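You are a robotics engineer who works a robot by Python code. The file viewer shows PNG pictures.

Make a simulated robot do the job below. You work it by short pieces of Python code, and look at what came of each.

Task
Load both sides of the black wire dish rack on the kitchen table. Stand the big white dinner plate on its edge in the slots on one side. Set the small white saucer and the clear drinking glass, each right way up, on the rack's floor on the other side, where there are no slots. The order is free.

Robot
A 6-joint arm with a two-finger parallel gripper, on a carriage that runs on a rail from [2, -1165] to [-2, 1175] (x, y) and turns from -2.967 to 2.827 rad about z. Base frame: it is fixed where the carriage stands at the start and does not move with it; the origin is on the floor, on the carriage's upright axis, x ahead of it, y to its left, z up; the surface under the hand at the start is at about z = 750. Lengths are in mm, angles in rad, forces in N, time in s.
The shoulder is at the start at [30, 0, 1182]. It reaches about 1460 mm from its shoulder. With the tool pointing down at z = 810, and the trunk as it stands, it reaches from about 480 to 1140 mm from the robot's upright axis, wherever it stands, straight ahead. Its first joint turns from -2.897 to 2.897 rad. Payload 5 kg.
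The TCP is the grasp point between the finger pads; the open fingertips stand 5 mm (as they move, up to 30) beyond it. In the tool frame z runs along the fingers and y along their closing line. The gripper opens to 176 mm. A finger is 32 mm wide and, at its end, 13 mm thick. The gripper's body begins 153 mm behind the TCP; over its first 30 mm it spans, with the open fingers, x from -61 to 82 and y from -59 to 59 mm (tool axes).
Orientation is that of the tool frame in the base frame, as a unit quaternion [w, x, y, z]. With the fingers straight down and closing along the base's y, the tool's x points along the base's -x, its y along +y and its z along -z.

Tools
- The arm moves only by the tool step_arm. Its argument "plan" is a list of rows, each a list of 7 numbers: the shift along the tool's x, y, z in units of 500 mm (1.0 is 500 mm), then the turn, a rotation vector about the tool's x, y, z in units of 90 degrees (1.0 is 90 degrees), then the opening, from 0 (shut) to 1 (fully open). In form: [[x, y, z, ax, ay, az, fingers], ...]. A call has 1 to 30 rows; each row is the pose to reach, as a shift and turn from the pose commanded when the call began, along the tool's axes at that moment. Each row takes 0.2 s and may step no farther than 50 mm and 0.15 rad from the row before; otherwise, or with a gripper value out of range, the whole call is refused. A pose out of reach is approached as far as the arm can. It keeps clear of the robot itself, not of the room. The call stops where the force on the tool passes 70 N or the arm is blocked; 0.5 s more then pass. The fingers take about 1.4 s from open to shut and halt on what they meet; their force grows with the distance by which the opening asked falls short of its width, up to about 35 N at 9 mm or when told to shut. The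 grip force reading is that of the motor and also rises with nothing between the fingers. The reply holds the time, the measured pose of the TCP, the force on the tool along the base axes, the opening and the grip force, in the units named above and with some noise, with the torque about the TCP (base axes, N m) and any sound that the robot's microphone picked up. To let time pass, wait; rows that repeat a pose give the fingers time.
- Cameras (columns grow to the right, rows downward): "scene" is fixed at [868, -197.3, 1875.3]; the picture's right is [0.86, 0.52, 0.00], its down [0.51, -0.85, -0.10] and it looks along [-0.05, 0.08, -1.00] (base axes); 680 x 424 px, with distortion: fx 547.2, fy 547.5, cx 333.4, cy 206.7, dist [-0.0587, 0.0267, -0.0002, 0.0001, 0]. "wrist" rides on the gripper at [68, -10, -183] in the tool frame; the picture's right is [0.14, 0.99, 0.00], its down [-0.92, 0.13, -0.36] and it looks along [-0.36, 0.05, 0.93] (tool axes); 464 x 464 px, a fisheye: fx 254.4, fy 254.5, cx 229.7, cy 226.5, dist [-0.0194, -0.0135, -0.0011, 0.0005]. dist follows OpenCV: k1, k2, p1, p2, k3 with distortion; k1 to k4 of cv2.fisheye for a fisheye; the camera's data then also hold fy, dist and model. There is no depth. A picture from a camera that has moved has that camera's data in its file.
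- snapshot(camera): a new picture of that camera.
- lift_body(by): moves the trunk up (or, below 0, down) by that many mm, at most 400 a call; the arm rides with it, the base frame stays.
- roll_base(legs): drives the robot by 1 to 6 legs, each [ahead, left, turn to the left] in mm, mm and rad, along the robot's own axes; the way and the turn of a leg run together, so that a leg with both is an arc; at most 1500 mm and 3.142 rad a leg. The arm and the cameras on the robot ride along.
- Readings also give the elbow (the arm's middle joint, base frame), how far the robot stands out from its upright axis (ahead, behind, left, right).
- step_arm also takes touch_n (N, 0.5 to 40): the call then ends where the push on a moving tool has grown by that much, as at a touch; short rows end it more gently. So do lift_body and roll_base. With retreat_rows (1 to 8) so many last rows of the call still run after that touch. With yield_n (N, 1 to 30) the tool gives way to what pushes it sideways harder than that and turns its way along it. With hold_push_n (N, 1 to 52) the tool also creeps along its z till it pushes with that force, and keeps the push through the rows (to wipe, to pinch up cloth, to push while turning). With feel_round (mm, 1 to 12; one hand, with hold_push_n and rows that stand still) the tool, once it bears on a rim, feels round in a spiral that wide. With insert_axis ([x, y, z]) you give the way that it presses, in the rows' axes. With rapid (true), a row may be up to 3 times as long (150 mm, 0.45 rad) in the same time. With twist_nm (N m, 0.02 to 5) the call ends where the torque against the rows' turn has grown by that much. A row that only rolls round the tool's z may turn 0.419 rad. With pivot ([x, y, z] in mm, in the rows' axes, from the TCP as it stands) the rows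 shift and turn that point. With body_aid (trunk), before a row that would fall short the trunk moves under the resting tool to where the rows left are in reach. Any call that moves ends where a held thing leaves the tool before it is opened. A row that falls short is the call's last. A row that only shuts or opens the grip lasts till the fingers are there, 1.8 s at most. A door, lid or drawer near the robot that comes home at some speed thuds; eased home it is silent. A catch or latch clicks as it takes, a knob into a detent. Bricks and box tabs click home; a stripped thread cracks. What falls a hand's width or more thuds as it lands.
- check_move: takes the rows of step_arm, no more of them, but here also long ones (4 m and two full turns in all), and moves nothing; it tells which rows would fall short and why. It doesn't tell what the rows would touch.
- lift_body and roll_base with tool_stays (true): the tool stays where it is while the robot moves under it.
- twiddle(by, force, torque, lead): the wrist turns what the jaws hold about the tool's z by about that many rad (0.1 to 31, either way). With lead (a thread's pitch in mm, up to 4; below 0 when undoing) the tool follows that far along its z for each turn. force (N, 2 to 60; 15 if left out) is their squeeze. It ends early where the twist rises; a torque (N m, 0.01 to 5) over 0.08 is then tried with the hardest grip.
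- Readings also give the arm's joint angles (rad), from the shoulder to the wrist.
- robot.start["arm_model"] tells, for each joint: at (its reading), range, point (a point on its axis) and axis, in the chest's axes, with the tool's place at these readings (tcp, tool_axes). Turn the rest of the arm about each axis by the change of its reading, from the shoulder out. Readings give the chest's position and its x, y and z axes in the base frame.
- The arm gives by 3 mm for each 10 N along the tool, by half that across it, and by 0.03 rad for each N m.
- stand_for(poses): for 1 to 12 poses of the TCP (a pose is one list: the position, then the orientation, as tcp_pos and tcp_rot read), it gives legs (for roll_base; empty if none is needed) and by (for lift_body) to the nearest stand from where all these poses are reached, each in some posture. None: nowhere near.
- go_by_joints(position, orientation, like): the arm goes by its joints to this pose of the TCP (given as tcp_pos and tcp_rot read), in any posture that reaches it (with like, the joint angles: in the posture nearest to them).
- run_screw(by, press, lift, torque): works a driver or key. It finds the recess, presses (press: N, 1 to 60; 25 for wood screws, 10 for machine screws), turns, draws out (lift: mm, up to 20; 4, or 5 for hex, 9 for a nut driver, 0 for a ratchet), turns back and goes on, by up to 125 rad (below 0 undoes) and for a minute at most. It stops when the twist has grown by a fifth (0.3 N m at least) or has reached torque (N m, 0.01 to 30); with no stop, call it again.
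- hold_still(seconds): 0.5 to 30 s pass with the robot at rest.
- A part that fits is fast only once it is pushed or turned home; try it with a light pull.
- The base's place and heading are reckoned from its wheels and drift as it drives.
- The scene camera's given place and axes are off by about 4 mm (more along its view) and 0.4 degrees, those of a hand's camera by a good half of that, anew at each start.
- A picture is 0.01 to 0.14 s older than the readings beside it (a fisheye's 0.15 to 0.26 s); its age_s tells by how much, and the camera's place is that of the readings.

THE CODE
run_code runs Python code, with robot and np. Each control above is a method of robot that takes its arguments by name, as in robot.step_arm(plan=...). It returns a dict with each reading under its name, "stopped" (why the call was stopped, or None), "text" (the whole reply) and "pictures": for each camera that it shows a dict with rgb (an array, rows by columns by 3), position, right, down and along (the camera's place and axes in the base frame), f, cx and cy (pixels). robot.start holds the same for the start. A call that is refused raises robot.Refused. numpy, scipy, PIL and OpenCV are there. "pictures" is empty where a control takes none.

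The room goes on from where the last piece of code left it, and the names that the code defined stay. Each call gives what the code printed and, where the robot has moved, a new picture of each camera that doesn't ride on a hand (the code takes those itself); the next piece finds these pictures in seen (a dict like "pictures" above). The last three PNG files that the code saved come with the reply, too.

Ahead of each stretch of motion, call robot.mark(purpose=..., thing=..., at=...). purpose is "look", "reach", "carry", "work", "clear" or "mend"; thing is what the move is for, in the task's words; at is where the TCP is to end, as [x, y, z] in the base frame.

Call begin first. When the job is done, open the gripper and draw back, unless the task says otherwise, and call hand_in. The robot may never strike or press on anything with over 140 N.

Request:
begin()

```text
The code runs in /workdir/runs/start0.
time_s: 0.0
tcp_pos: [829.7, 91.7, 1063.5]
tcp_rot: [-0.001, 0.0, 1.0, -0.001]
contact_force: [0.0, -0.1, 0.6]
moment: [-0.02, 0.0, -0.02]
opening: 175.9
grip_force: 0.1
joint angles: [-0.113, 0.639, 0.0, 1.66, 0.0, 0.841, 0.113]
elbow: [453.3, 47.0, 1676.8]
trunk travel left (down, up): [-149.0, 201.0]
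robot x, y, heading: [-2.8, -2.2, -0.003]
stands out: [890.0, 247.0, 1405.0, 1395.0]
chest position: [0.4, -0.1, 1181.6]
chest axes: [[1.0, 0.0, 0.0], [0.0, 1.0, 0.0], [0.0, 0.0, 1.0]]
at 0 s; pictures: scene
```

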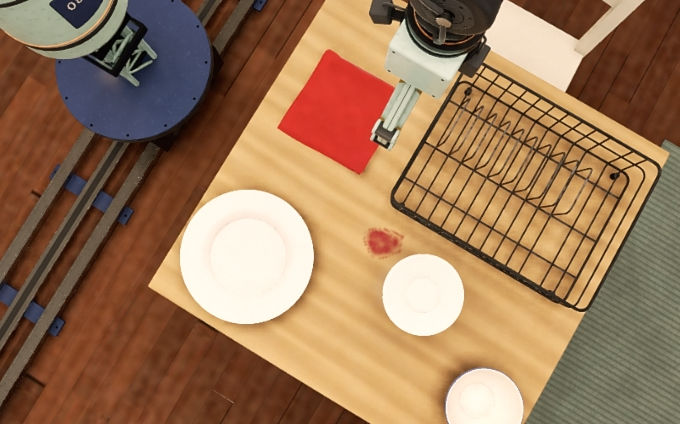

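```python
from PIL import Image
import cv2
print(robot.start.keys())
print(robot.start['text'])
print(robot.start['arm_model'])
s=robot.snapshot(camera='scene'); w=robot.snapshot(camera='wrist')
print(s.keys()); print(w['text'])
for k,v in w['pictures']['wrist'].items():
    if k!='rgb': print(k,v)
for k,v in s['pictures']['scene'].items():
    if k!='rgb': print(k,v)
def save(p,name,z=2,box=None):
    im=Image.fromarray(p['rgb'] if isinstance(p,dict) else p)
    if box: im=im.crop(box)
    im=im.resize((int(im.width*z),int(im.height*z)),Image.BICUBIC); im.save(name)
S0=s['pictures']['scene']; W0=w['pictures']['wrist']
save(S0,'s0.png',2); save(W0,'w0.png',2)
```

```text
dict_keys(['stopped', 'text', 'time_s', 'tcp_pos', 'tcp_rot', 'contact_force', 'moment', 'opening', 'grip_force', 'joint angles', 'elbow', 'trunk travel left (down, up)', 'robot x, y, heading', 'stands out', 'chest position', 'chest axes', 'pictures', 'arm_model'])
time_s: 0.0
tcp_pos: [829.7, 91.7, 1063.5]
tcp_rot: [-0.001, 0.0, 1.0, -0.001]
contact_force: [0.0, -0.1, 0.6]
moment: [-0.02, 0.0, -0.02]
opening: 175.9
grip_force: 0.1
joint angles: [-0.113, 0.639, 0.0, 1.66, 0.0, 0.841, 0.113]
elbow: [453.3, 47.0, 1676.8]
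trunk travel left (down, up): [-149.0, 201.0]
robot x, y, heading: [-2.8, -2.2, -0.003]
stands out: [890.0, 247.0, 1405.0, 1395.0]
chest position: [0.4, -0.1, 1181.6]
chest axes: [[1.0, 0.0, 0.0], [0.0, 1.0, 0.0], [0.0, 0.0, 1.0]]
{'at': [-0.11414, 0.63914, 0.0, 1.66051, 0.0, 0.84177, 0.11397], 'range': [[-2.86234, 2.86234], [-1.46608, 2.05949], [0.0, 0.0], [0.03491, 2.56563], [-2.86234, 2.86234], [-2.00713, 2.00713], [-3.00197, 3.00197]], 'point': [[30.0, 0.0, -178.0], [30.0, 0.0, 0.0], [145.5, 13.2, 156.4], [450.9, 48.2, 494.5], [592.2, 64.4, 427.8], [829.3, 91.6, 214.7], [829.3, 91.6, 144.7]], 'axis': [[0.0, 0.0, -1.0], [-0.1138, 0.9935, 0.0], [0.0, 0.0, 0.0], [-0.1138, 0.9935, 0.0], [0.7411, 0.0849, -0.6661], [-0.1138, 0.9935, 0.0], [0.0001, 0.0, -1.0]], 'slides': [False, False, False, False, False, False, False], 'tcp': [829.3, 91.6, -118.3], 'tool_axes': [[-1.0, -0.0001, -0.0001], [-0.0001, 1.0, 0.0], [0.0001, 0.0, -1.0]]}
dict_keys(['stopped', 'text', 'taken', 'pictures'])
taken
position [ 761.5   81.5 1246.6]
right [-0.1364  0.9907  0.0015]
down [0.9241 0.1267 0.3605]
along [ 0.3569  0.0506 -0.9328]
f 254.4
cx 229.7
cy 226.5
fy 254.5
dist [-0.0194 -0.0135 -0.0011  0.0005]
model fisheye
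age_s 0.168
position [ 868.  -197.3 1875.3]
right [0.8568 0.5156 0.    ]
down [ 0.5132 -0.8527 -0.0979]
along [-0.0505  0.0839 -0.9952]
f 547.2
cx 333.4
cy 206.7
fy 547.5
dist [-0.0587  0.0267 -0.0002  0.0001  0.    ]
model radial
age_s 0.018
at 0 s; pictures: s0.png, w0.png
```

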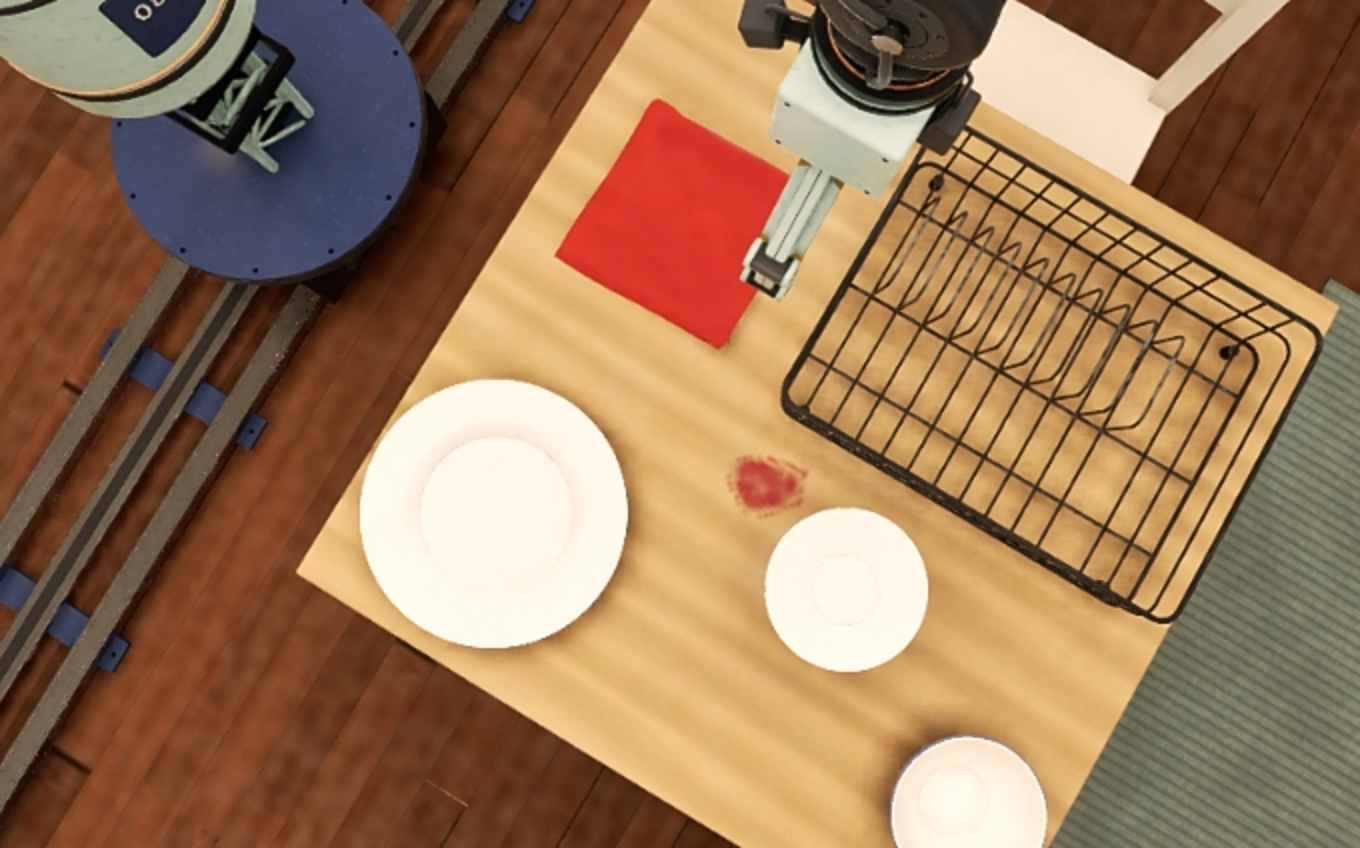

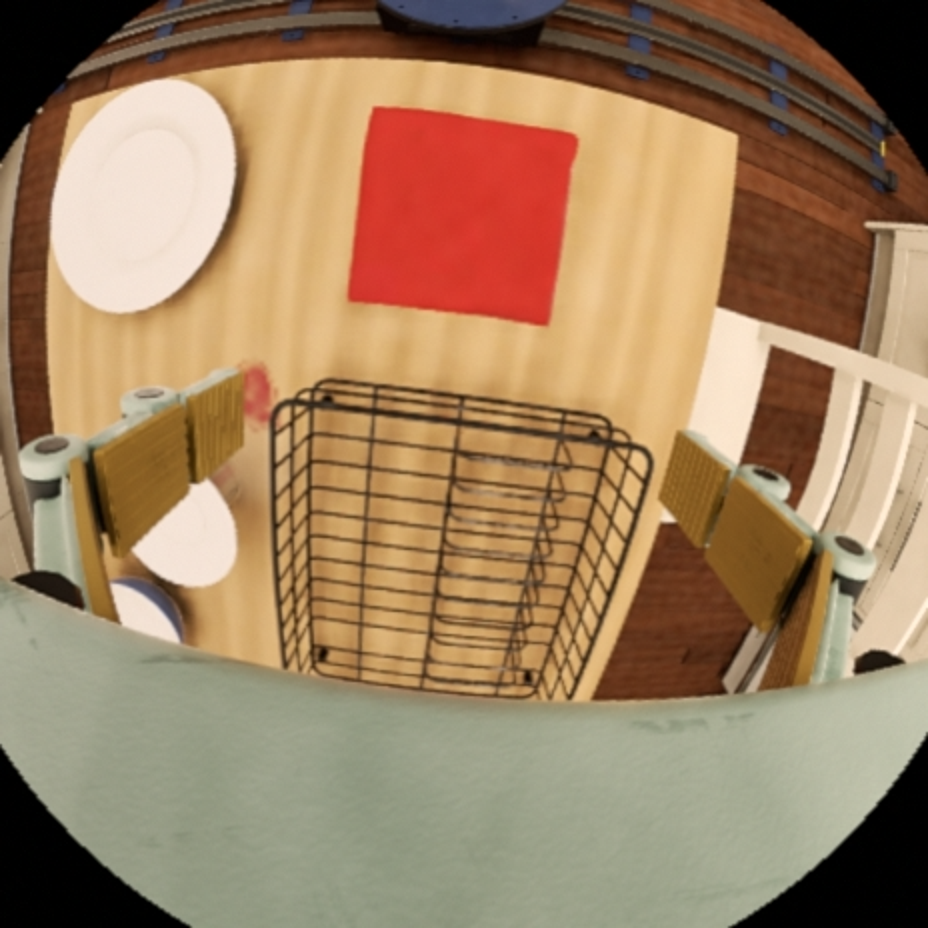

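```python
def avg(cam,n=6):
    ps=[robot.snapshot(camera=cam)['pictures'][cam] for i in range(n)]
    p=dict(ps[-1]); p['rgb']=np.mean([q['rgb'].astype(float) for q in ps],0).round().astype(np.uint8); return p
S0=avg('scene');W0=avg('wrist')
save(S0,'a.png',5,(340,200,560,424)); save(W0,'b.png',7,(30,170,170,330)); save(S0,'c.png',4,(380,50,680,320))
```

```text
at 0 s; pictures: a.png, b.png, c.png
```

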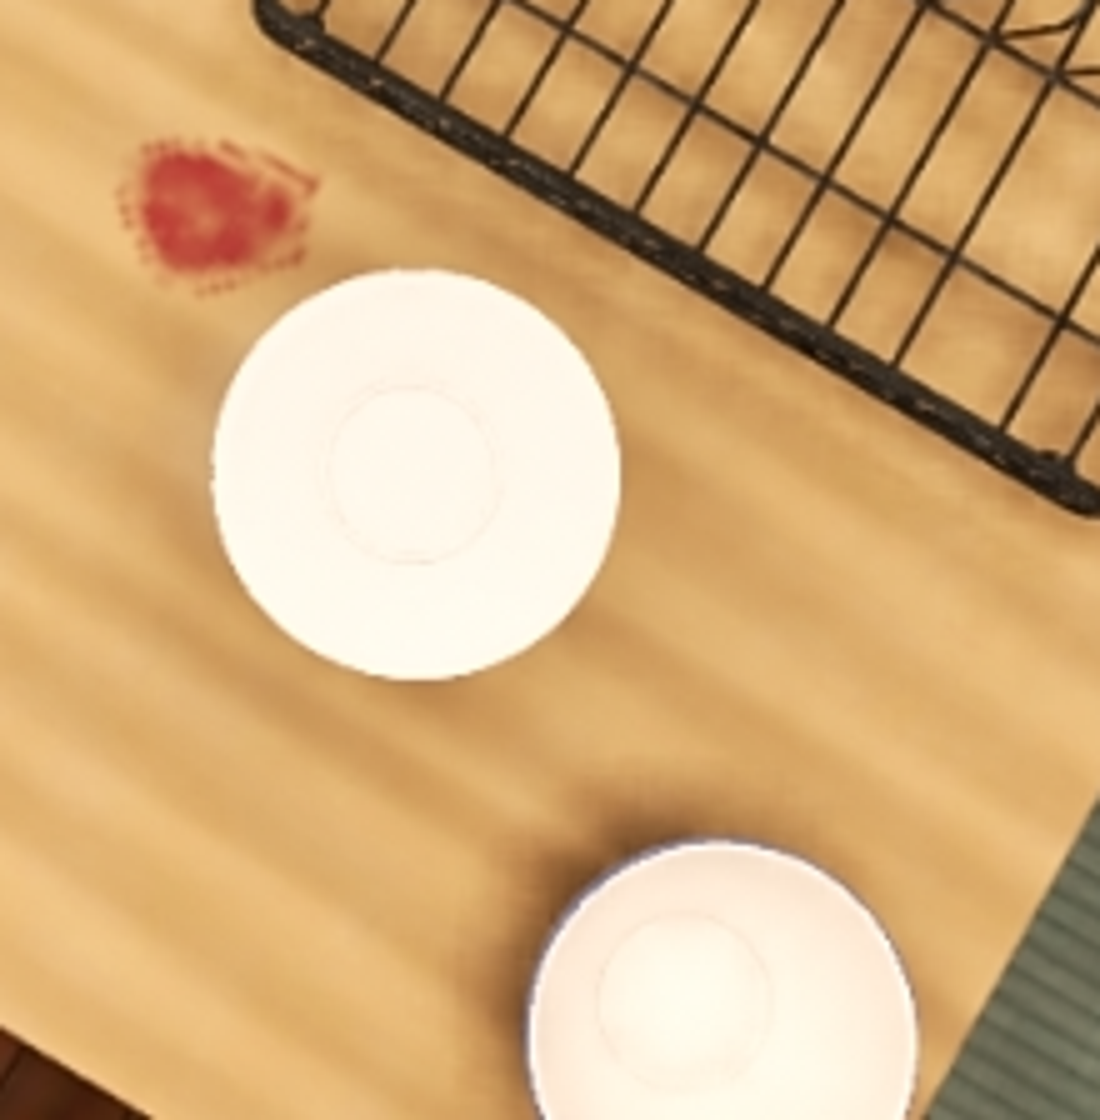

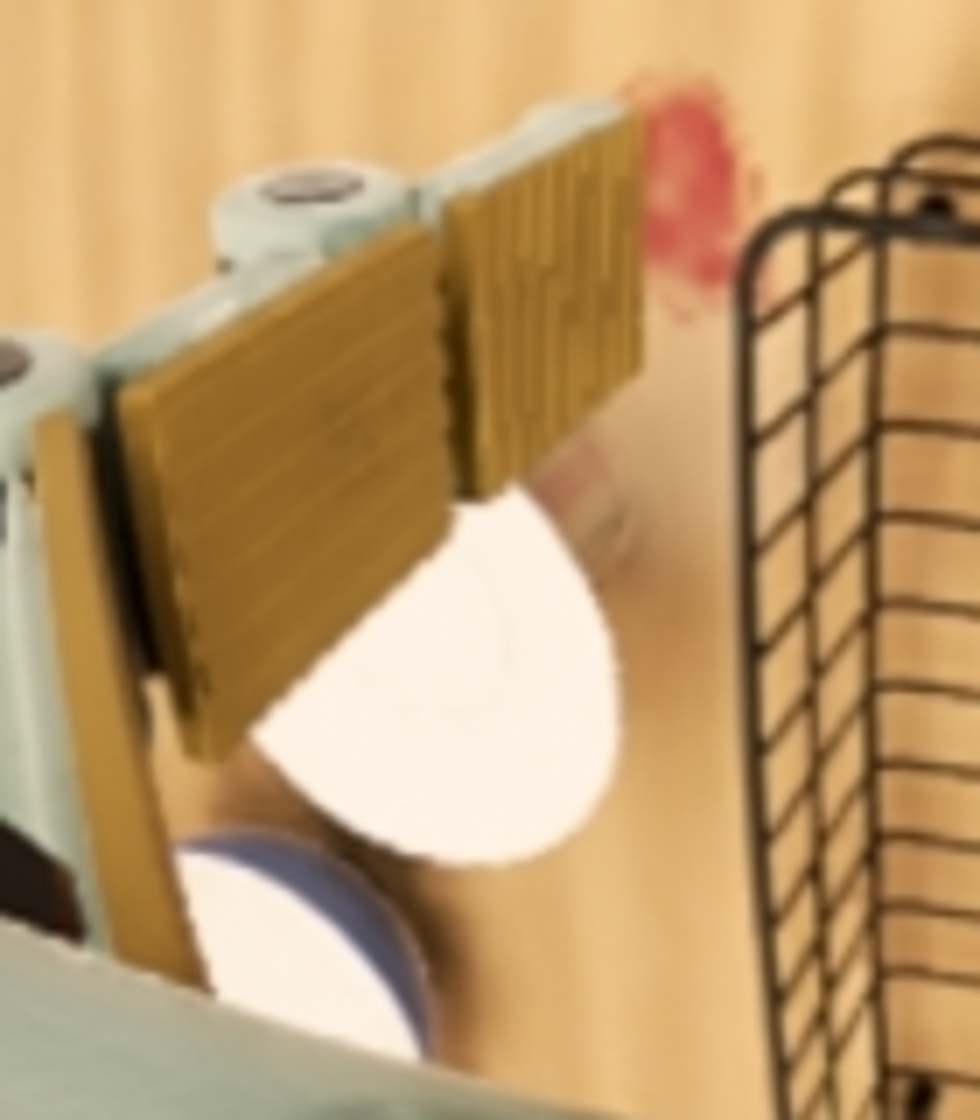

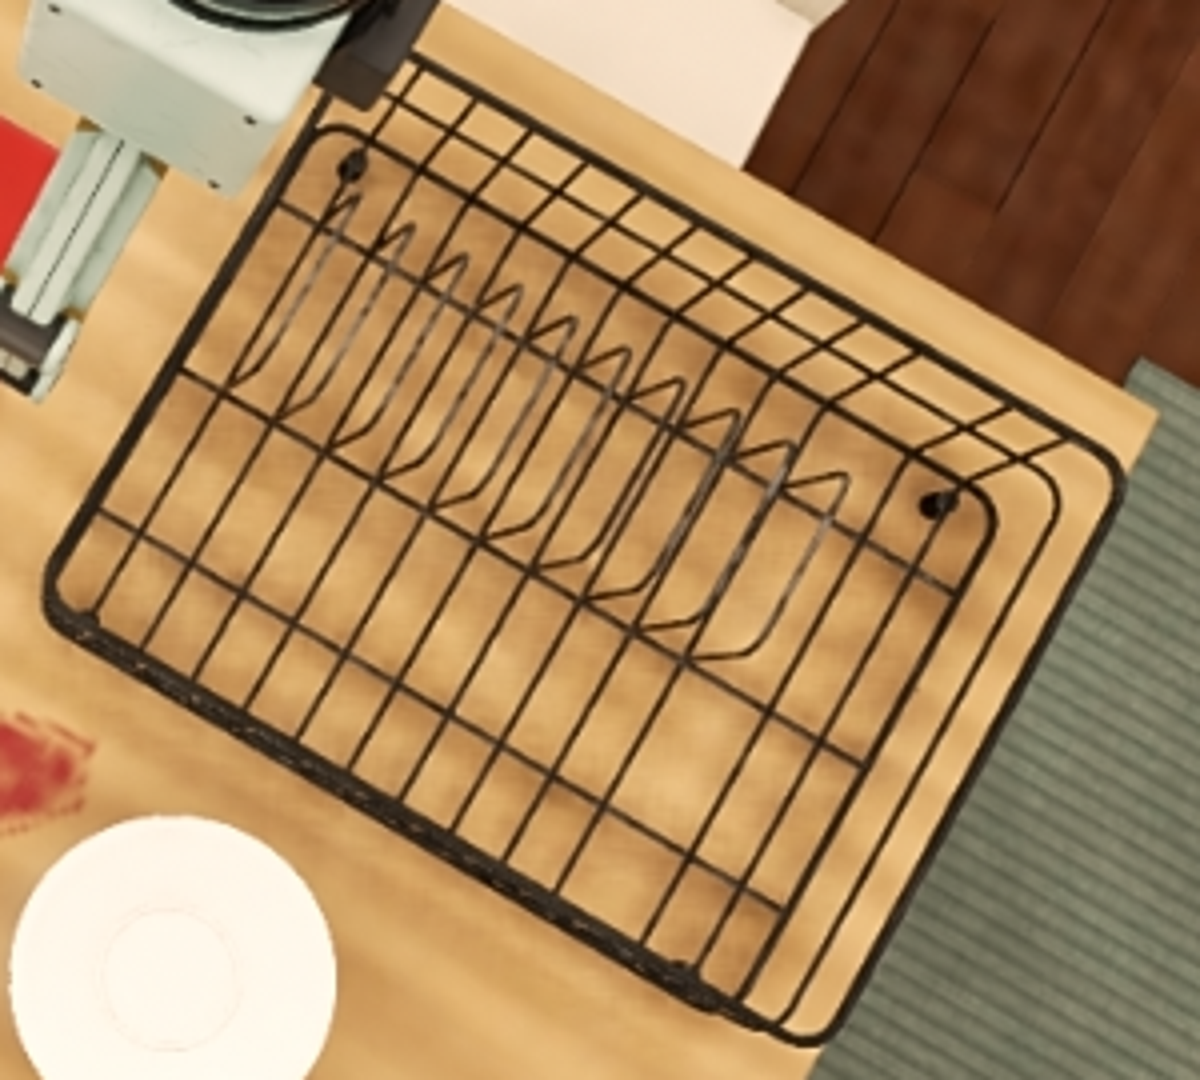

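```python
from scipy.spatial.transform import Rotation as Rot
from scipy.optimize import least_squares
np.set_printoptions(precision=3,suppress=True)
def camR(p):
    M=np.array([p['right'],p['down'],p['along']],float).T
    u,s,vt=np.linalg.svd(M); return u@vt
def Kmat(p): return np.array([[p['f'],0,p['cx']],[0,p.get('fy',p['f']),p['cy']],[0,0,1.]])
def rays(p,uv):
    uv=np.array(uv,float).reshape(-1,2)
    if p['model']=='fisheye':
        x=(uv[:,0]-p['cx'])/p['f']; y=(uv[:,1]-p['cy'])/p['fy']; td=np.hypot(x,y); k=p['dist']; t=td.copy()
        for i in range(20): t=td/(1+k[0]*t**2+k[1]*t**4+k[2]*t**6+k[3]*t**8)
        s=np.sin(t)/np.maximum(td,1e-9); d=np.c_[x*s,y*s,np.cos(t)]
    else:
        n=cv2.undistortPoints(uv.reshape(-1,1,2),Kmat(p),np.array(p['dist'],float)).reshape(-1,2)
        d=np.c_[n,np.ones(len(n))]; d/=np.linalg.norm(d,axis=1)[:,None]
    return d@camR(p).T
def proj(p,X):
    X=np.array(X,float).reshape(-1,3); c=(X-np.array(p['position']))@camR(p); k=p['dist']
    if p['model']=='fisheye':
        r=np.hypot(c[:,0],c[:,1]); t=np.arctan2(r,c[:,2]); td=t*(1+k[0]*t**2+k[1]*t**4+k[2]*t**6+k[3]*t**8)
        x=c[:,0]/np.maximum(r,1e-9)*td; y=c[:,1]/np.maximum(r,1e-9)*td
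    else:
        a=c[:,0]/c[:,2]; b=c[:,1]/c[:,2]; r2=a*a+b*b; q=1+k[0]*r2+k[1]*r2**2+k[4]*r2**3
        x=a*q+2*k[2]*a*b+k[3]*(r2+2*a*a); y=b*q+k[2]*(r2+2*b*b)+2*k[3]*a*b
    return np.c_[x*p['f']+p['cx'],y*p['fy']+p['cy']]
def onz(p,uv,z):
    d=rays(p,uv); o=np.array(p['position'],float); return o+d*((z-o[2])/d[:,2])[:,None]
def tri(obs):
    A=np.zeros((3,3));b=np.zeros(3);L=[]
    for p,uv in obs:
        d=rays(p,uv)[0];o=np.array(p['position'],float);M=np.eye(3)-np.outer(d,d);A+=M;b+=M@o;L.append((M,o))
    X=np.linalg.solve(A,b); return X,[round(float(np.linalg.norm(M@(X-o))),1) for M,o in L]
def un(x,y,z,box=(0,0)): return ((x+.5)/z-.5+box[0],(y+.5)/z-.5+box[1])
def white_edge(p,c,rmax,n=90,ch=2,frac=.5,rmin=5):
    from scipy.ndimage import map_coordinates
    im=p['rgb'][...,ch].astype(float); out=[]
    for a in np.linspace(0,2*np.pi,n,endpoint=False):
        r=np.arange(rmin,rmax,.1); x=c[0]+r*np.cos(a); y=c[1]+r*np.sin(a)
        v=map_coordinates(im,[y,x],order=1,mode='nearest')
        g=v[:-20]-v[20:]; i=np.argmax(g>35) if (g>35).any() else None
        if i is None: continue
        j=i+np.argmax(g[i:i+25])+10
        hi=v[max(j-25,0)]; lo=v[min(j+25,len(v)-1)]; th=(hi+lo)/2
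        k0=max(j-25,0); k=k0+np.argmax(v[k0:j+25]<th)
        out.append((x[k],y[k],a))
    return np.array(out)
def draw(p,name,z,box=None,pts=(),lines=()):
    from PIL import ImageDraw
    im=Image.fromarray(p['rgb']); box=box or (0,0,im.width,im.height); im=im.crop(box); im=im.resize((int(im.width*z),int(im.height*z)),Image.BICUBIC); d=ImageDraw.Draw(im)
    f=lambda q:((q[0]-box[0]+.5)*z-.5,(q[1]-box[1]+.5)*z-.5)
    for q in pts: x,y=f(q); d.ellipse((x-1.5,y-1.5,x+1.5,y+1.5),fill=(0,0,255))
    for L in lines: d.line([f(q) for q in proj(p,L)],fill=(0,200,0),width=1)
    im.save(name)
def circ(x,y,z,r,n=73):
    a=np.linspace(0,2*np.pi,n); return np.c_[x+r*np.cos(a),y+r*np.sin(a),np.full(n,z)]
def fitcirc(obs,x0):
    def res(v):
        return np.concatenate([np.hypot(*(onz(p,e[:,:2],v[2])[:,:2]-v[:2]).T)-v[3] for p,e in obs])
    r=least_squares(res,x0,loss='soft_l1'); return r.x,np.std(r.fun)
ePs=white_edge(S0,(247,256),80,rmin=50); ePw=white_edge(W0,(72,98),75,rmin=20)
eSs=white_edge(S0,(423,294),50,rmin=30); eSw=white_edge(W0,(100,275),45); eSw=eSw[(eSw[:,2]<2.9)|(eSw[:,2]>4.9)]
P,e=fitcirc([(ePs,S0)[::-1],(W0,ePw)],[700,-280,770,135]);print('plate',P,e)
Sa,e=fitcirc([(S0,eSs),(W0,eSw)],[1030,-150,870,75]);print('saucer',Sa,e)
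# table corners and cloth
print('tbl corner',tri([(S0,un(297,572,2)),(W0,un(72,103,2))]))
print('cloth',tri([(S0,un(556,256,2)),(W0,un(373,107,2))]),tri([(S0,un(722,348,2)),(W0,un(349,300,2))]),tri([(S0,un(657,99,2)),(W0,un(578,134,2))]))
print(onz(S0,[un(297,572,2),un(1338,307,2),un(1050,846,2),un(738,846,2),un(652,1,2)],750))
print(onz(W0,[un(737,135,2)],750))
draw(W0,'b.png',4,(0,20,200,330),np.r_[ePw,eSw],[circ(*P),circ(*Sa),circ(Sa[0],Sa[1],750,30)])
```

```text
plate [ 711.407 -278.652  784.607  133.584] 7.667425311520345
saucer [1040.362 -167.233  849.959   73.983] 5.377162991991645
tbl corner (array([ 560.751, -435.531,  755.6  ]), [9.9, 9.9])
cloth (array([621.436, -21.196, 772.543]), [8.4, 8.4]) (array([815.285, -17.711, 752.317]), [9.5, 9.5]) (array([641.111, 154.699, 843.063]), [7.2, 7.2])
[[ 569.269 -438.127  750.   ]
 [1363.285  363.151  750.   ]
 [1367.468 -278.536  750.   ]
 [1096.181 -438.934  750.   ]
 [ 565.438  273.316  750.   ]]
[[547.568 353.498 750.   ]]
at 0 s; pictures: b.png
```

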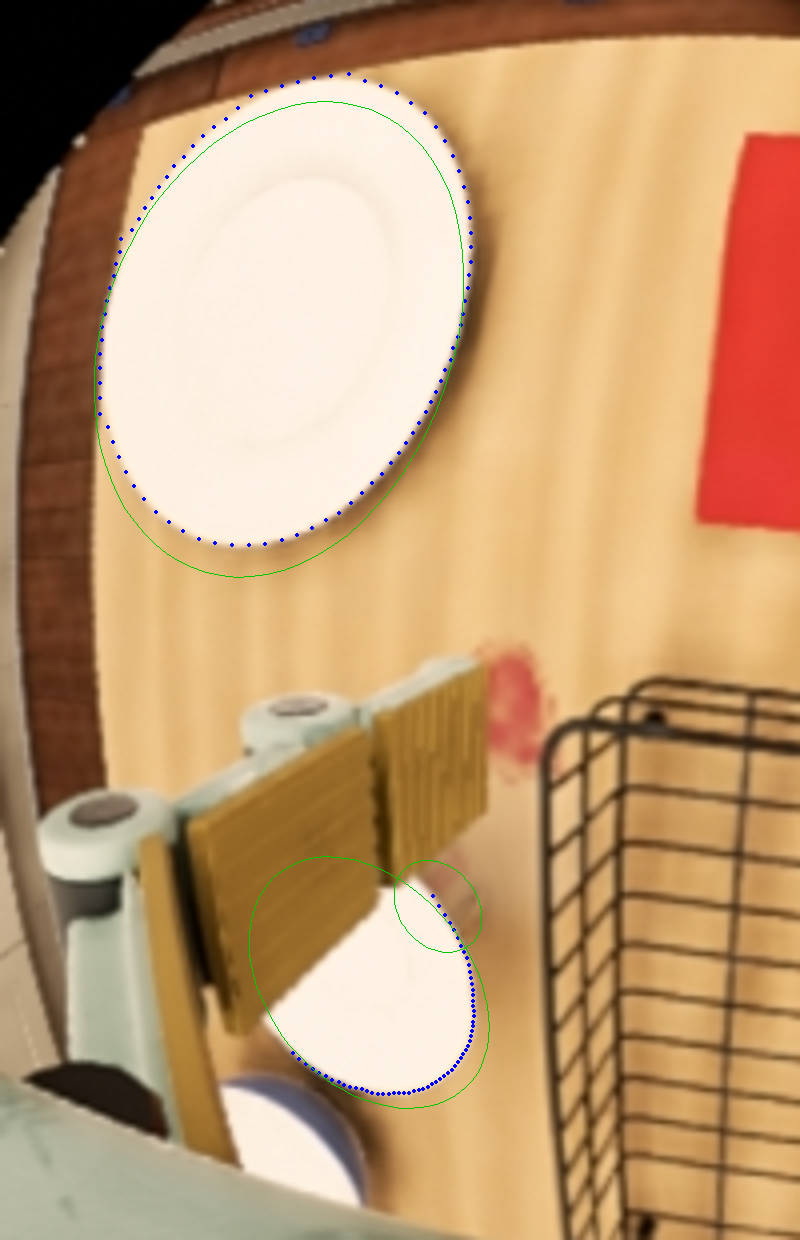

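```python
def qR(q): return Rot.from_quat([q[1],q[2],q[3],q[0]]).as_matrix()
def Rq(R): q=Rot.from_matrix(R).as_quat(); return [q[3],q[0],q[1],q[2]]
T0=np.array(robot.start['tcp_pos']);R0=qR(robot.start['tcp_rot'])
def tl(pts,T=T0,R=R0): return np.array(pts,float)@R.T+T
def fingers(T,R,op,tip=5):
    L=[]
    for s in(-1,1):
        L.append(tl([[-16,s*op/2,tip-35],[-16,s*op/2,tip],[16,s*op/2,tip],[16,s*op/2,tip-35]],T,R))
        L.append(tl([[-16,s*op/2,tip],[-16,s*(op/2+13),tip],[16,s*(op/2+13),tip],[16,s*op/2,tip]],T,R))
    return L
draw(W0,'a.png',3,(0,150,464,380),lines=fingers(T0,R0,176))
draw(S0,'b.png',6,(350,0,510,170),lines=fingers(T0,R0,176)+[tl([[-61,-59,-153],[61,-59,-153],[61,59,-153],[-61,59,-153],[-61,-59,-153]]),tl([[0,0,0],[0,0,-333]]),tl([[0,-130,-60],[0,-60,-153]])])
draw(S0,'c.png',3,(0,0,300,424),lines=[circ(0,0,z,247) for z in (100,200)]+[np.c_[np.zeros(30),np.linspace(-1000,600,30),np.full(30,z)] for z in (0,50)])
```

```text
at 0 s; pictures: a.png, b.png, c.png
```

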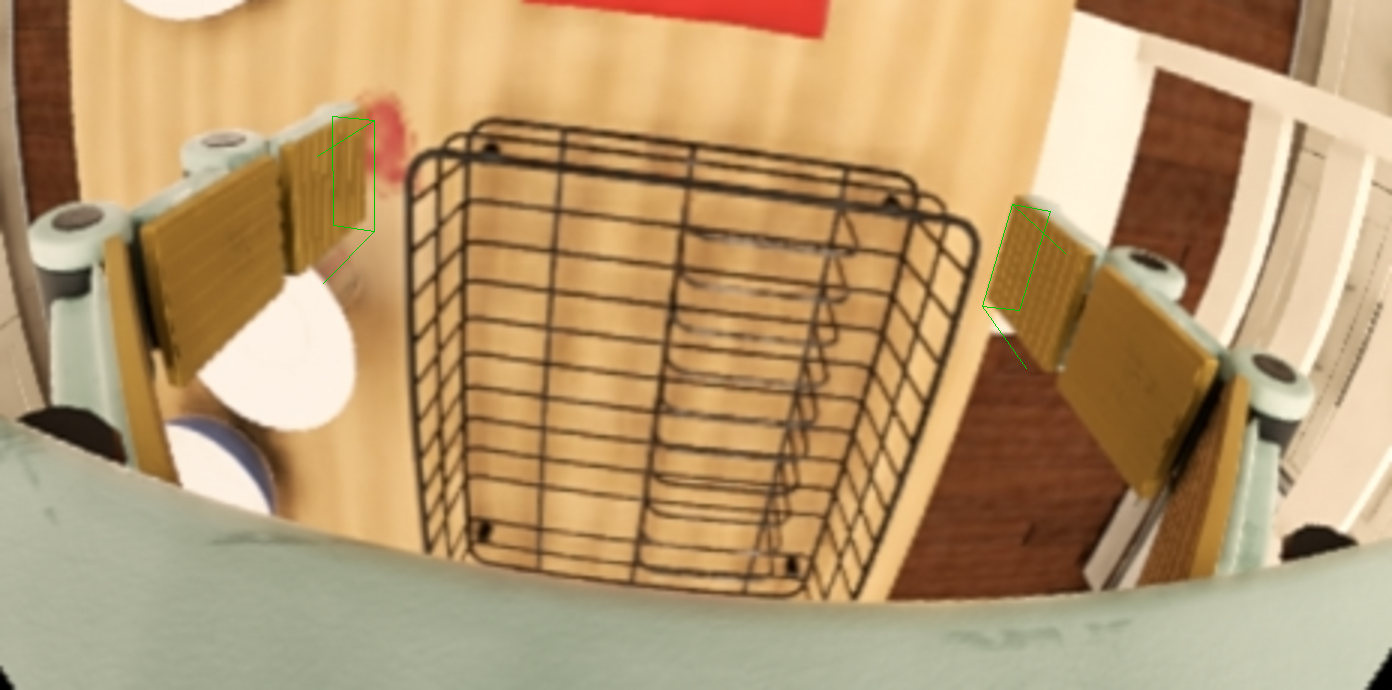

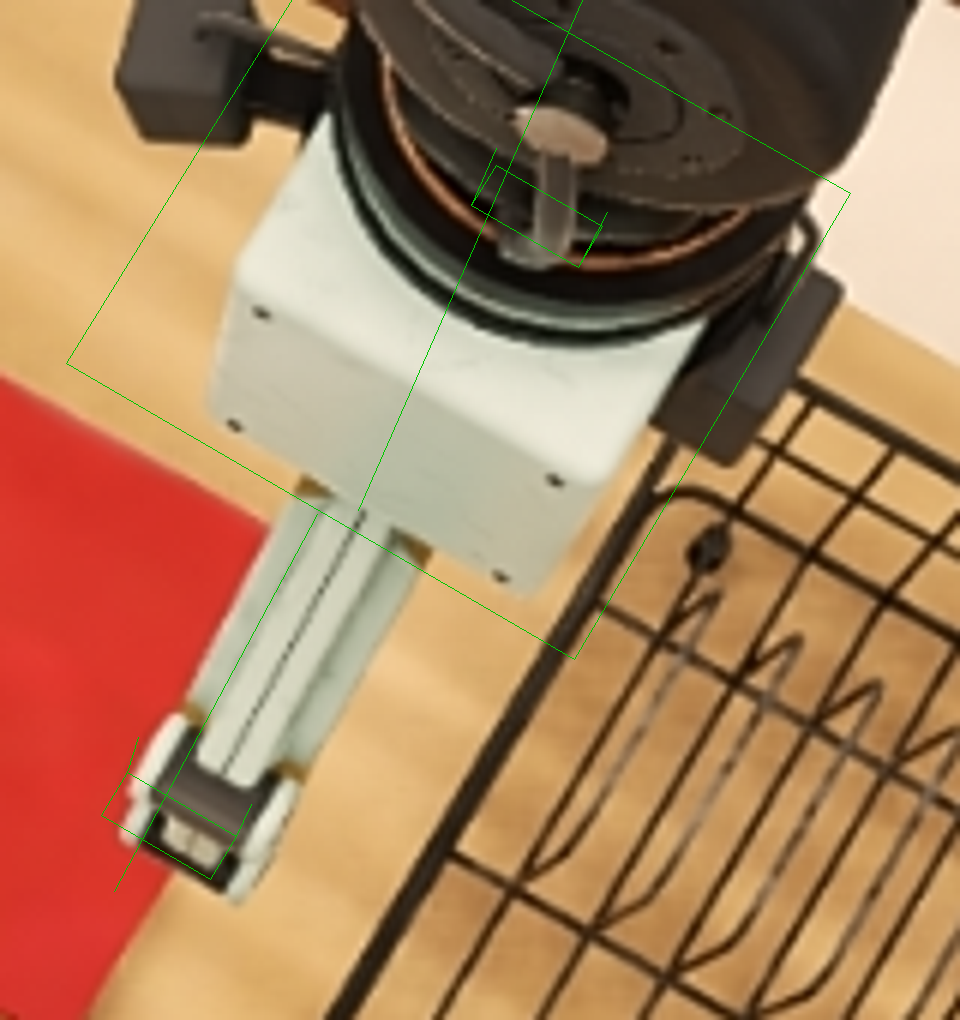

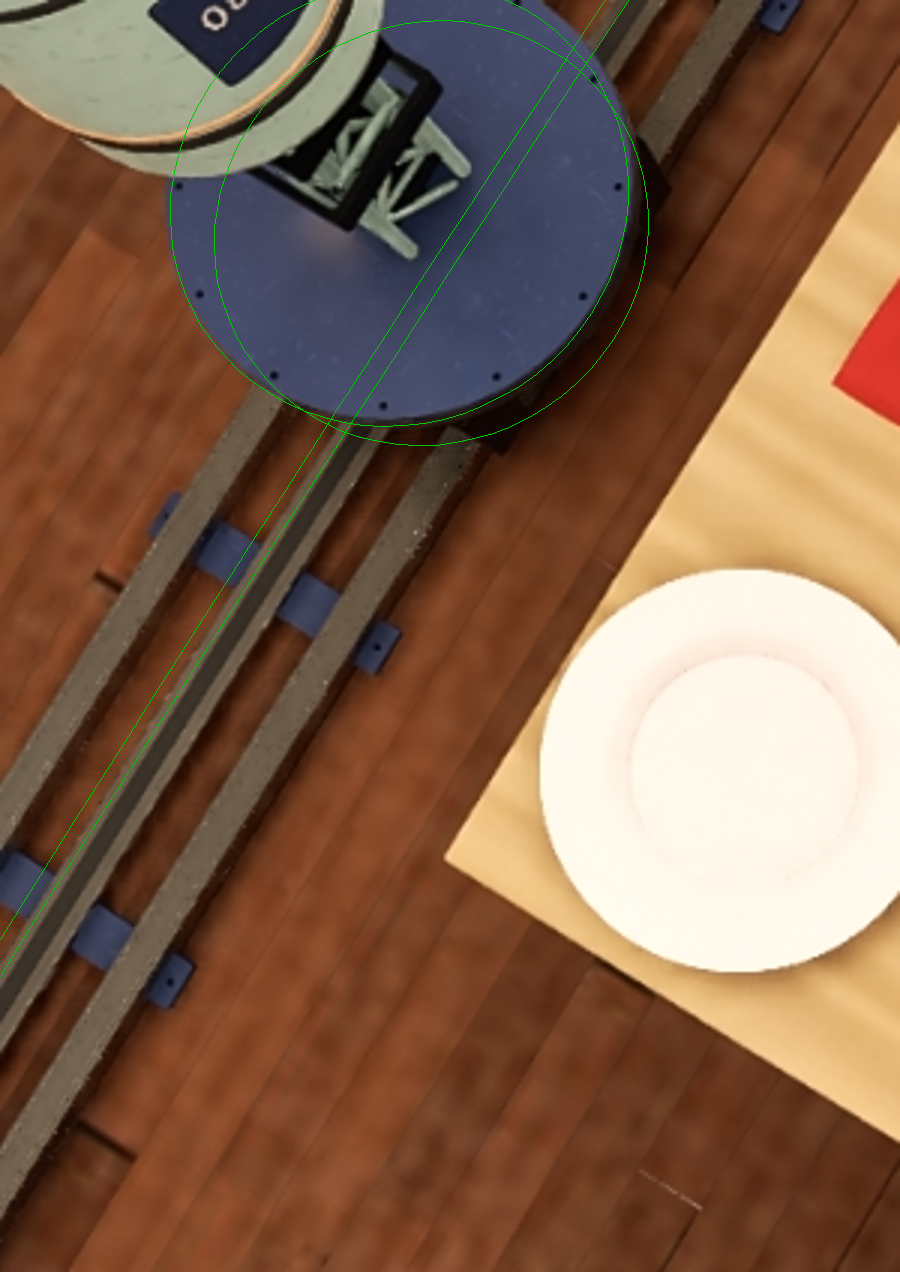

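```python
save(W0,'a.png',6,(125,180,335,360))
# rack floor crossings in scene (from 4x crop)
B=(380,50)
mid=[(228,395),(276,423),(325,452),(375,481),(427,511),(478,541),(531,571),(583,602),(637,633),(689,662),(769,711),(821,742)]
lo=[(147,539),(194,566),(243,595),(293,624),(346,655),(398,686),(449,716),(502,746),(554,776),(607,807),(690,856),(743,886)]
print(onz(S0,[un(*q,4,B) for q in mid],765)); print(onz(S0,[un(*q,4,B) for q in lo],765))
print(onz(S0,[un(*q,4,B) for q in [(352,166),(935,505),(88,620),(682,975)]],755))
print(onz(S0,[un(*q,4,B) for q in [(320,230),(781,492),(956,593),(863,767),(783,910),(470,199),(912,456)]],765))
print(onz(S0,[un(*q,4,B) for q in [(420,62),(1070,435),(1112,520),(845,1015),(60,555),(300,140),(90,635),(770,1030)]],870))
```

```text
[[ 931.994  109.927  765.   ]
 [ 960.588  110.068  765.   ]
 [ 989.844  110.039  765.   ]
 [1019.507  110.293  765.   ]
 [1050.286  110.646  765.   ]
 [1080.594  110.747  765.   ]
 [1111.775  111.399  765.   ]
 [1142.749  111.346  765.   ]
 [1174.608  111.845  765.   ]
 [1205.073  112.723  765.   ]
 [1253.036  112.12   765.   ]
 [1284.006  112.126  765.   ]]
[[ 933.71    23.372  765.   ]
 [ 961.383   23.773  765.   ]
 [ 990.415   23.821  765.   ]
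 [1019.853   24.143  765.   ]
 [1051.092   24.377  765.   ]
 [1081.866   24.357  765.   ]
 [1111.928   24.526  765.   ]
 [1142.863   25.233  765.   ]
 [1173.351   25.684  765.   ]
 [1204.532   25.963  765.   ]
 [1253.482   26.216  765.   ]
 [1284.434   26.957  765.   ]]
[[ 927.728  253.543  755.   ]
 [1280.948  255.584  755.   ]
 [ 929.359  -26.728  755.   ]
 [1282.861  -26.871  755.   ]]
[[ 929.722  210.798  765.   ]
 [1204.132  215.251  765.   ]
 [1308.471  216.627  765.   ]
 [1309.016  112.156  765.   ]
 [1308.135   26.919  765.   ]
 [ 989.038  266.412  765.   ]
 [1254.658  267.992  765.   ]]
[[ 924.426  268.931  870.   ]
 [1278.911  272.667  870.   ]
 [1315.229  247.136  870.   ]
 [1314.695  -21.456  870.   ]
 [ 896.644  -24.818  870.   ]
 [ 894.157  205.436  870.   ]
 [ 927.369  -49.767  870.   ]
 [1287.771  -45.296  870.   ]]
at 0 s; pictures: a.png
```

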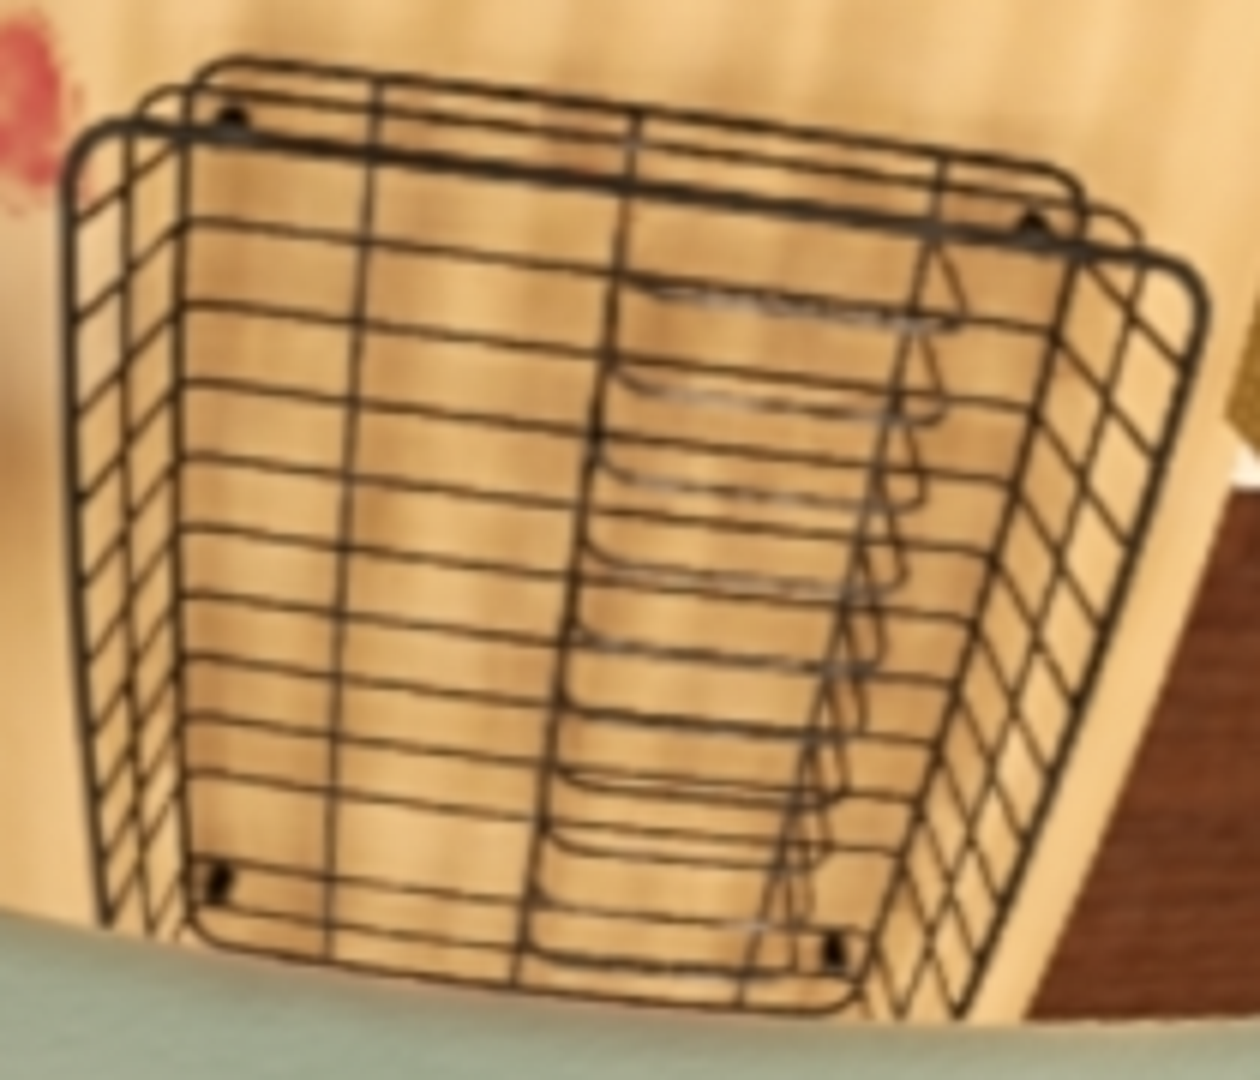

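```python
from scipy.ndimage import map_coordinates, gaussian_filter
def avg(cam,n=6):
    ps=[robot.snapshot(camera=cam)['pictures'][cam] for i in range(n+1)][1:]
    p=dict(ps[-1]); p['rgb']=np.mean([q['rgb'].astype(float) for q in ps],0).round().astype(np.uint8)
    for k in('position','right','down','along'): p[k]=np.mean([q[k] for q in ps],0)
    p['sd']=np.std([q['position'] for q in ps],0)
    return p
def corr(p,c):
    R=camR(p); q=dict(p); q['position']=np.array(p['position'],float)+R@c[3:6]; R2=R@Rot.from_rotvec(np.radians(c[:3])).as_matrix()
    q['right'],q['down'],q['along']=R2.T; return q
BW=(125,180)
midw=[None,(616,273),(605,355),(594,435),(584,510),(574,580),(564,645),(555,706),(546,764),(538,820),(526,903),(519,951)]
low=[None,(364,240),(358,321),(353,402),(349,477),(345,547),(341,615),(338,677),(335,737),(332,793),(330,877),(328,927)]
pairs=[(un(*a,4,B),un(*b,6,BW)) for a,b in list(zip(mid,midw))+list(zip(lo,low)) if b]
pairs+=[(un(956,593,4,B),un(742,1005,6,BW)),(un(863,767,4,B),un(514,988,6,BW)),(un(783,910,4,B),un(327,962,6,BW))]
tp=[(un(297,572,2),un(72,103,2)),(un(556,256,2),un(373,107,2)),(un(722,348,2),un(349,300,2))]
fo=[([16,-88],un(364,113,3,(0,150))),([-16,-88],un(365,222,3,(0,150))),([16,88],un(1018,197,3,(0,150))),([-16,88],un(987,299,3,(0,150)))]
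sigS=np.array([.4,.4,.4,4,4,6]);sigW=np.array([.25,.25,.25,2.2,2.2,3])
def res(v):
    s=corr(S0,v[:6]);w=corr(W0,v[6:12]);r=[v[:6]/sigS,v[6:12]/sigW,[(v[13]-750)/3,(v[14]-5)/1.]]
    for a,b in pairs: r.append((proj(w,onz(s,a,v[12]))[0]-b)/.7)
    for a,b in tp: r.append((proj(w,onz(s,a,v[13]))[0]-b)/.7)
    for a,b in fo: r.append((proj(w,tl([a+[v[14]]]))[0]-b)/.7)
    # finger centre line in scene
    for q in [un(362,520,6,(350,0)),un(224,775,6,(350,0))]:
        r.append([(onz(s,q,1170)[0,0]-T0[0])/1.])
    return np.concatenate(r)
f=least_squares(res,np.r_[np.zeros(12),765,750,5]);print(f.x,np.std(f.fun)); print(f.fun[-16:])
cS=f.x[:6];cW=f.x[6:12];s=corr(S0,cS);w=corr(W0,cW)
P,e=fitcirc([(s,ePs),(w,ePw)],[700,-280,770,135]);print('plate',P,e)
Sa,e=fitcirc([(s,eSs),(w,eSw)],[1030,-150,870,75]);print('saucer',Sa,e)
print(onz(s,[un(297,572,2),un(1338,307,2),un(1050,846,2),un(738,846,2),un(652,1,2)],750))
print(onz(w,[un(737,135,2)],750))
print(onz(s,[un(*q,4,B) for q in mid],f.x[12]))
```

```text
[  0.207  -0.658   0.474  -1.945   0.483   1.106  -0.006  -0.06    0.014
   0.903   2.284   4.541 764.736 749.1     4.607] 0.6026376486645247
[-0.998 -0.226 -0.089  0.043  0.742  0.157  0.51  -1.292  0.117  0.675
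 -0.441 -0.423 -0.109  0.996 -1.591  0.915]
plate [ 696.631 -283.548  770.699  135.672] 0.9706956735802472
saucer [1027.221 -171.077  855.906   75.396] 0.332519573043339
[[ 551.24  -441.617  750.   ]
 [1347.958  350.324  750.   ]
 [1348.464 -286.436  750.   ]
 [1078.469 -444.764  750.   ]
 [ 553.089  271.05   750.   ]]
[[553.047 352.592 750.   ]]
[[ 918.834  103.917  764.736]
 [ 947.334  103.759  764.736]
 [ 976.473  103.424  764.736]
 [1006.002  103.367  764.736]
 [1036.62   103.397  764.736]
 [1066.749  103.18   764.736]
 [1097.726  103.504  764.736]
 [1128.474  103.128  764.736]
 [1160.08   103.291  764.736]
 [1190.286  103.846  764.736]
 [1237.786  102.747  764.736]
 [1268.434  102.43   764.736]]
at 0 s; pictures: none, as the robot has not moved
```

```python
names=['x','y','yaw','at','bt','zt','am','bm','zm','ab','bb','zb','rc','v0','v1','v2','zh','hin','zf']+['u%d'%i for i in range(12)]
rk0=np.array([1092,103,0,210,160,870,207,157,820,203,154,767,24,-86,0,102,830,12,765]+list(onz(s,[un(*q,4,B) for q in mid],765)[:,0]-1092))
def seg(a,b,step=8):
    a=np.array(a,float);b=np.array(b,float); return a+(b-a)*np.linspace(0,1,step)[:,None]
def rack(v):
    d=dict(zip(names,v));L=[]
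    for a,b,z in((d['at'],d['bt'],d['zt']),(d['am'],d['bm'],d['zm']),(d['ab'],d['bb'],d['zb'])):
        r=d['rc']
        for sg in(-1,1):
            L.append(seg([-a+r,sg*b,z],[a-r,sg*b,z],40));L.append(seg([sg*a,-b+r,z],[sg*a,b-r,z],30))
            for s2 in(-1,1):
                t=np.linspace(0,np.pi/2,7);L.append(np.c_[sg*(a-r+r*np.cos(t)),s2*(b-r+r*np.sin(t)),np.full(7,z)])
    for k in('v0','v1','v2'): L.append(seg([-d['ab'],d[k],d['zf']],[d['ab'],d[k],d['zf']],40))
    for i in range(12):
        u=d['u%d'%i];L.append(seg([u,-d['bb']+8,d['zf']],[u,d['bb']-8,d['zf']],24))
        if i<10:
            L.append(seg([u,d['v1']+d['hin']+10,d['zh']],[u,d['v2']-d['hin']-10,d['zh']],8))
            L.append(seg([u,d['v1'],d['zf']],[u,d['v1']+d['hin'],d['zh']-5],6));L.append(seg([u,d['v2'],d['zf']],[u,d['v2']-d['hin'],d['zh']-5],6))
    Rz=Rot.from_euler('z',d['yaw'],degrees=True).as_matrix()
    return [l@Rz.T+[d['x'],d['y'],0] for l in L]
print('hoop top',tri([(s,un(848,476,4,B)),(w,un(795,972,6,BW))]),tri([(s,un(413,226,4,B)),(w,un(942,415,6,BW))]))
print('top corner',tri([(s,un(52,605,4,B)),(w,un(85,140,6,BW))]))
draw(s,'a.png',4,(380,50,680,320),lines=rack(rk0));draw(w,'b.png',6,(125,180,335,360),lines=rack(rk0))
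```

```text
hoop top (array([1194.483,  204.947,  834.438]), [0.9, 0.9]) (array([952.292, 204.345, 833.428]), [0.2, 0.2])
top corner (array([892.26 , -50.345, 857.621]), [0.5, 0.5])
at 0 s; pictures: a.png, b.png
```

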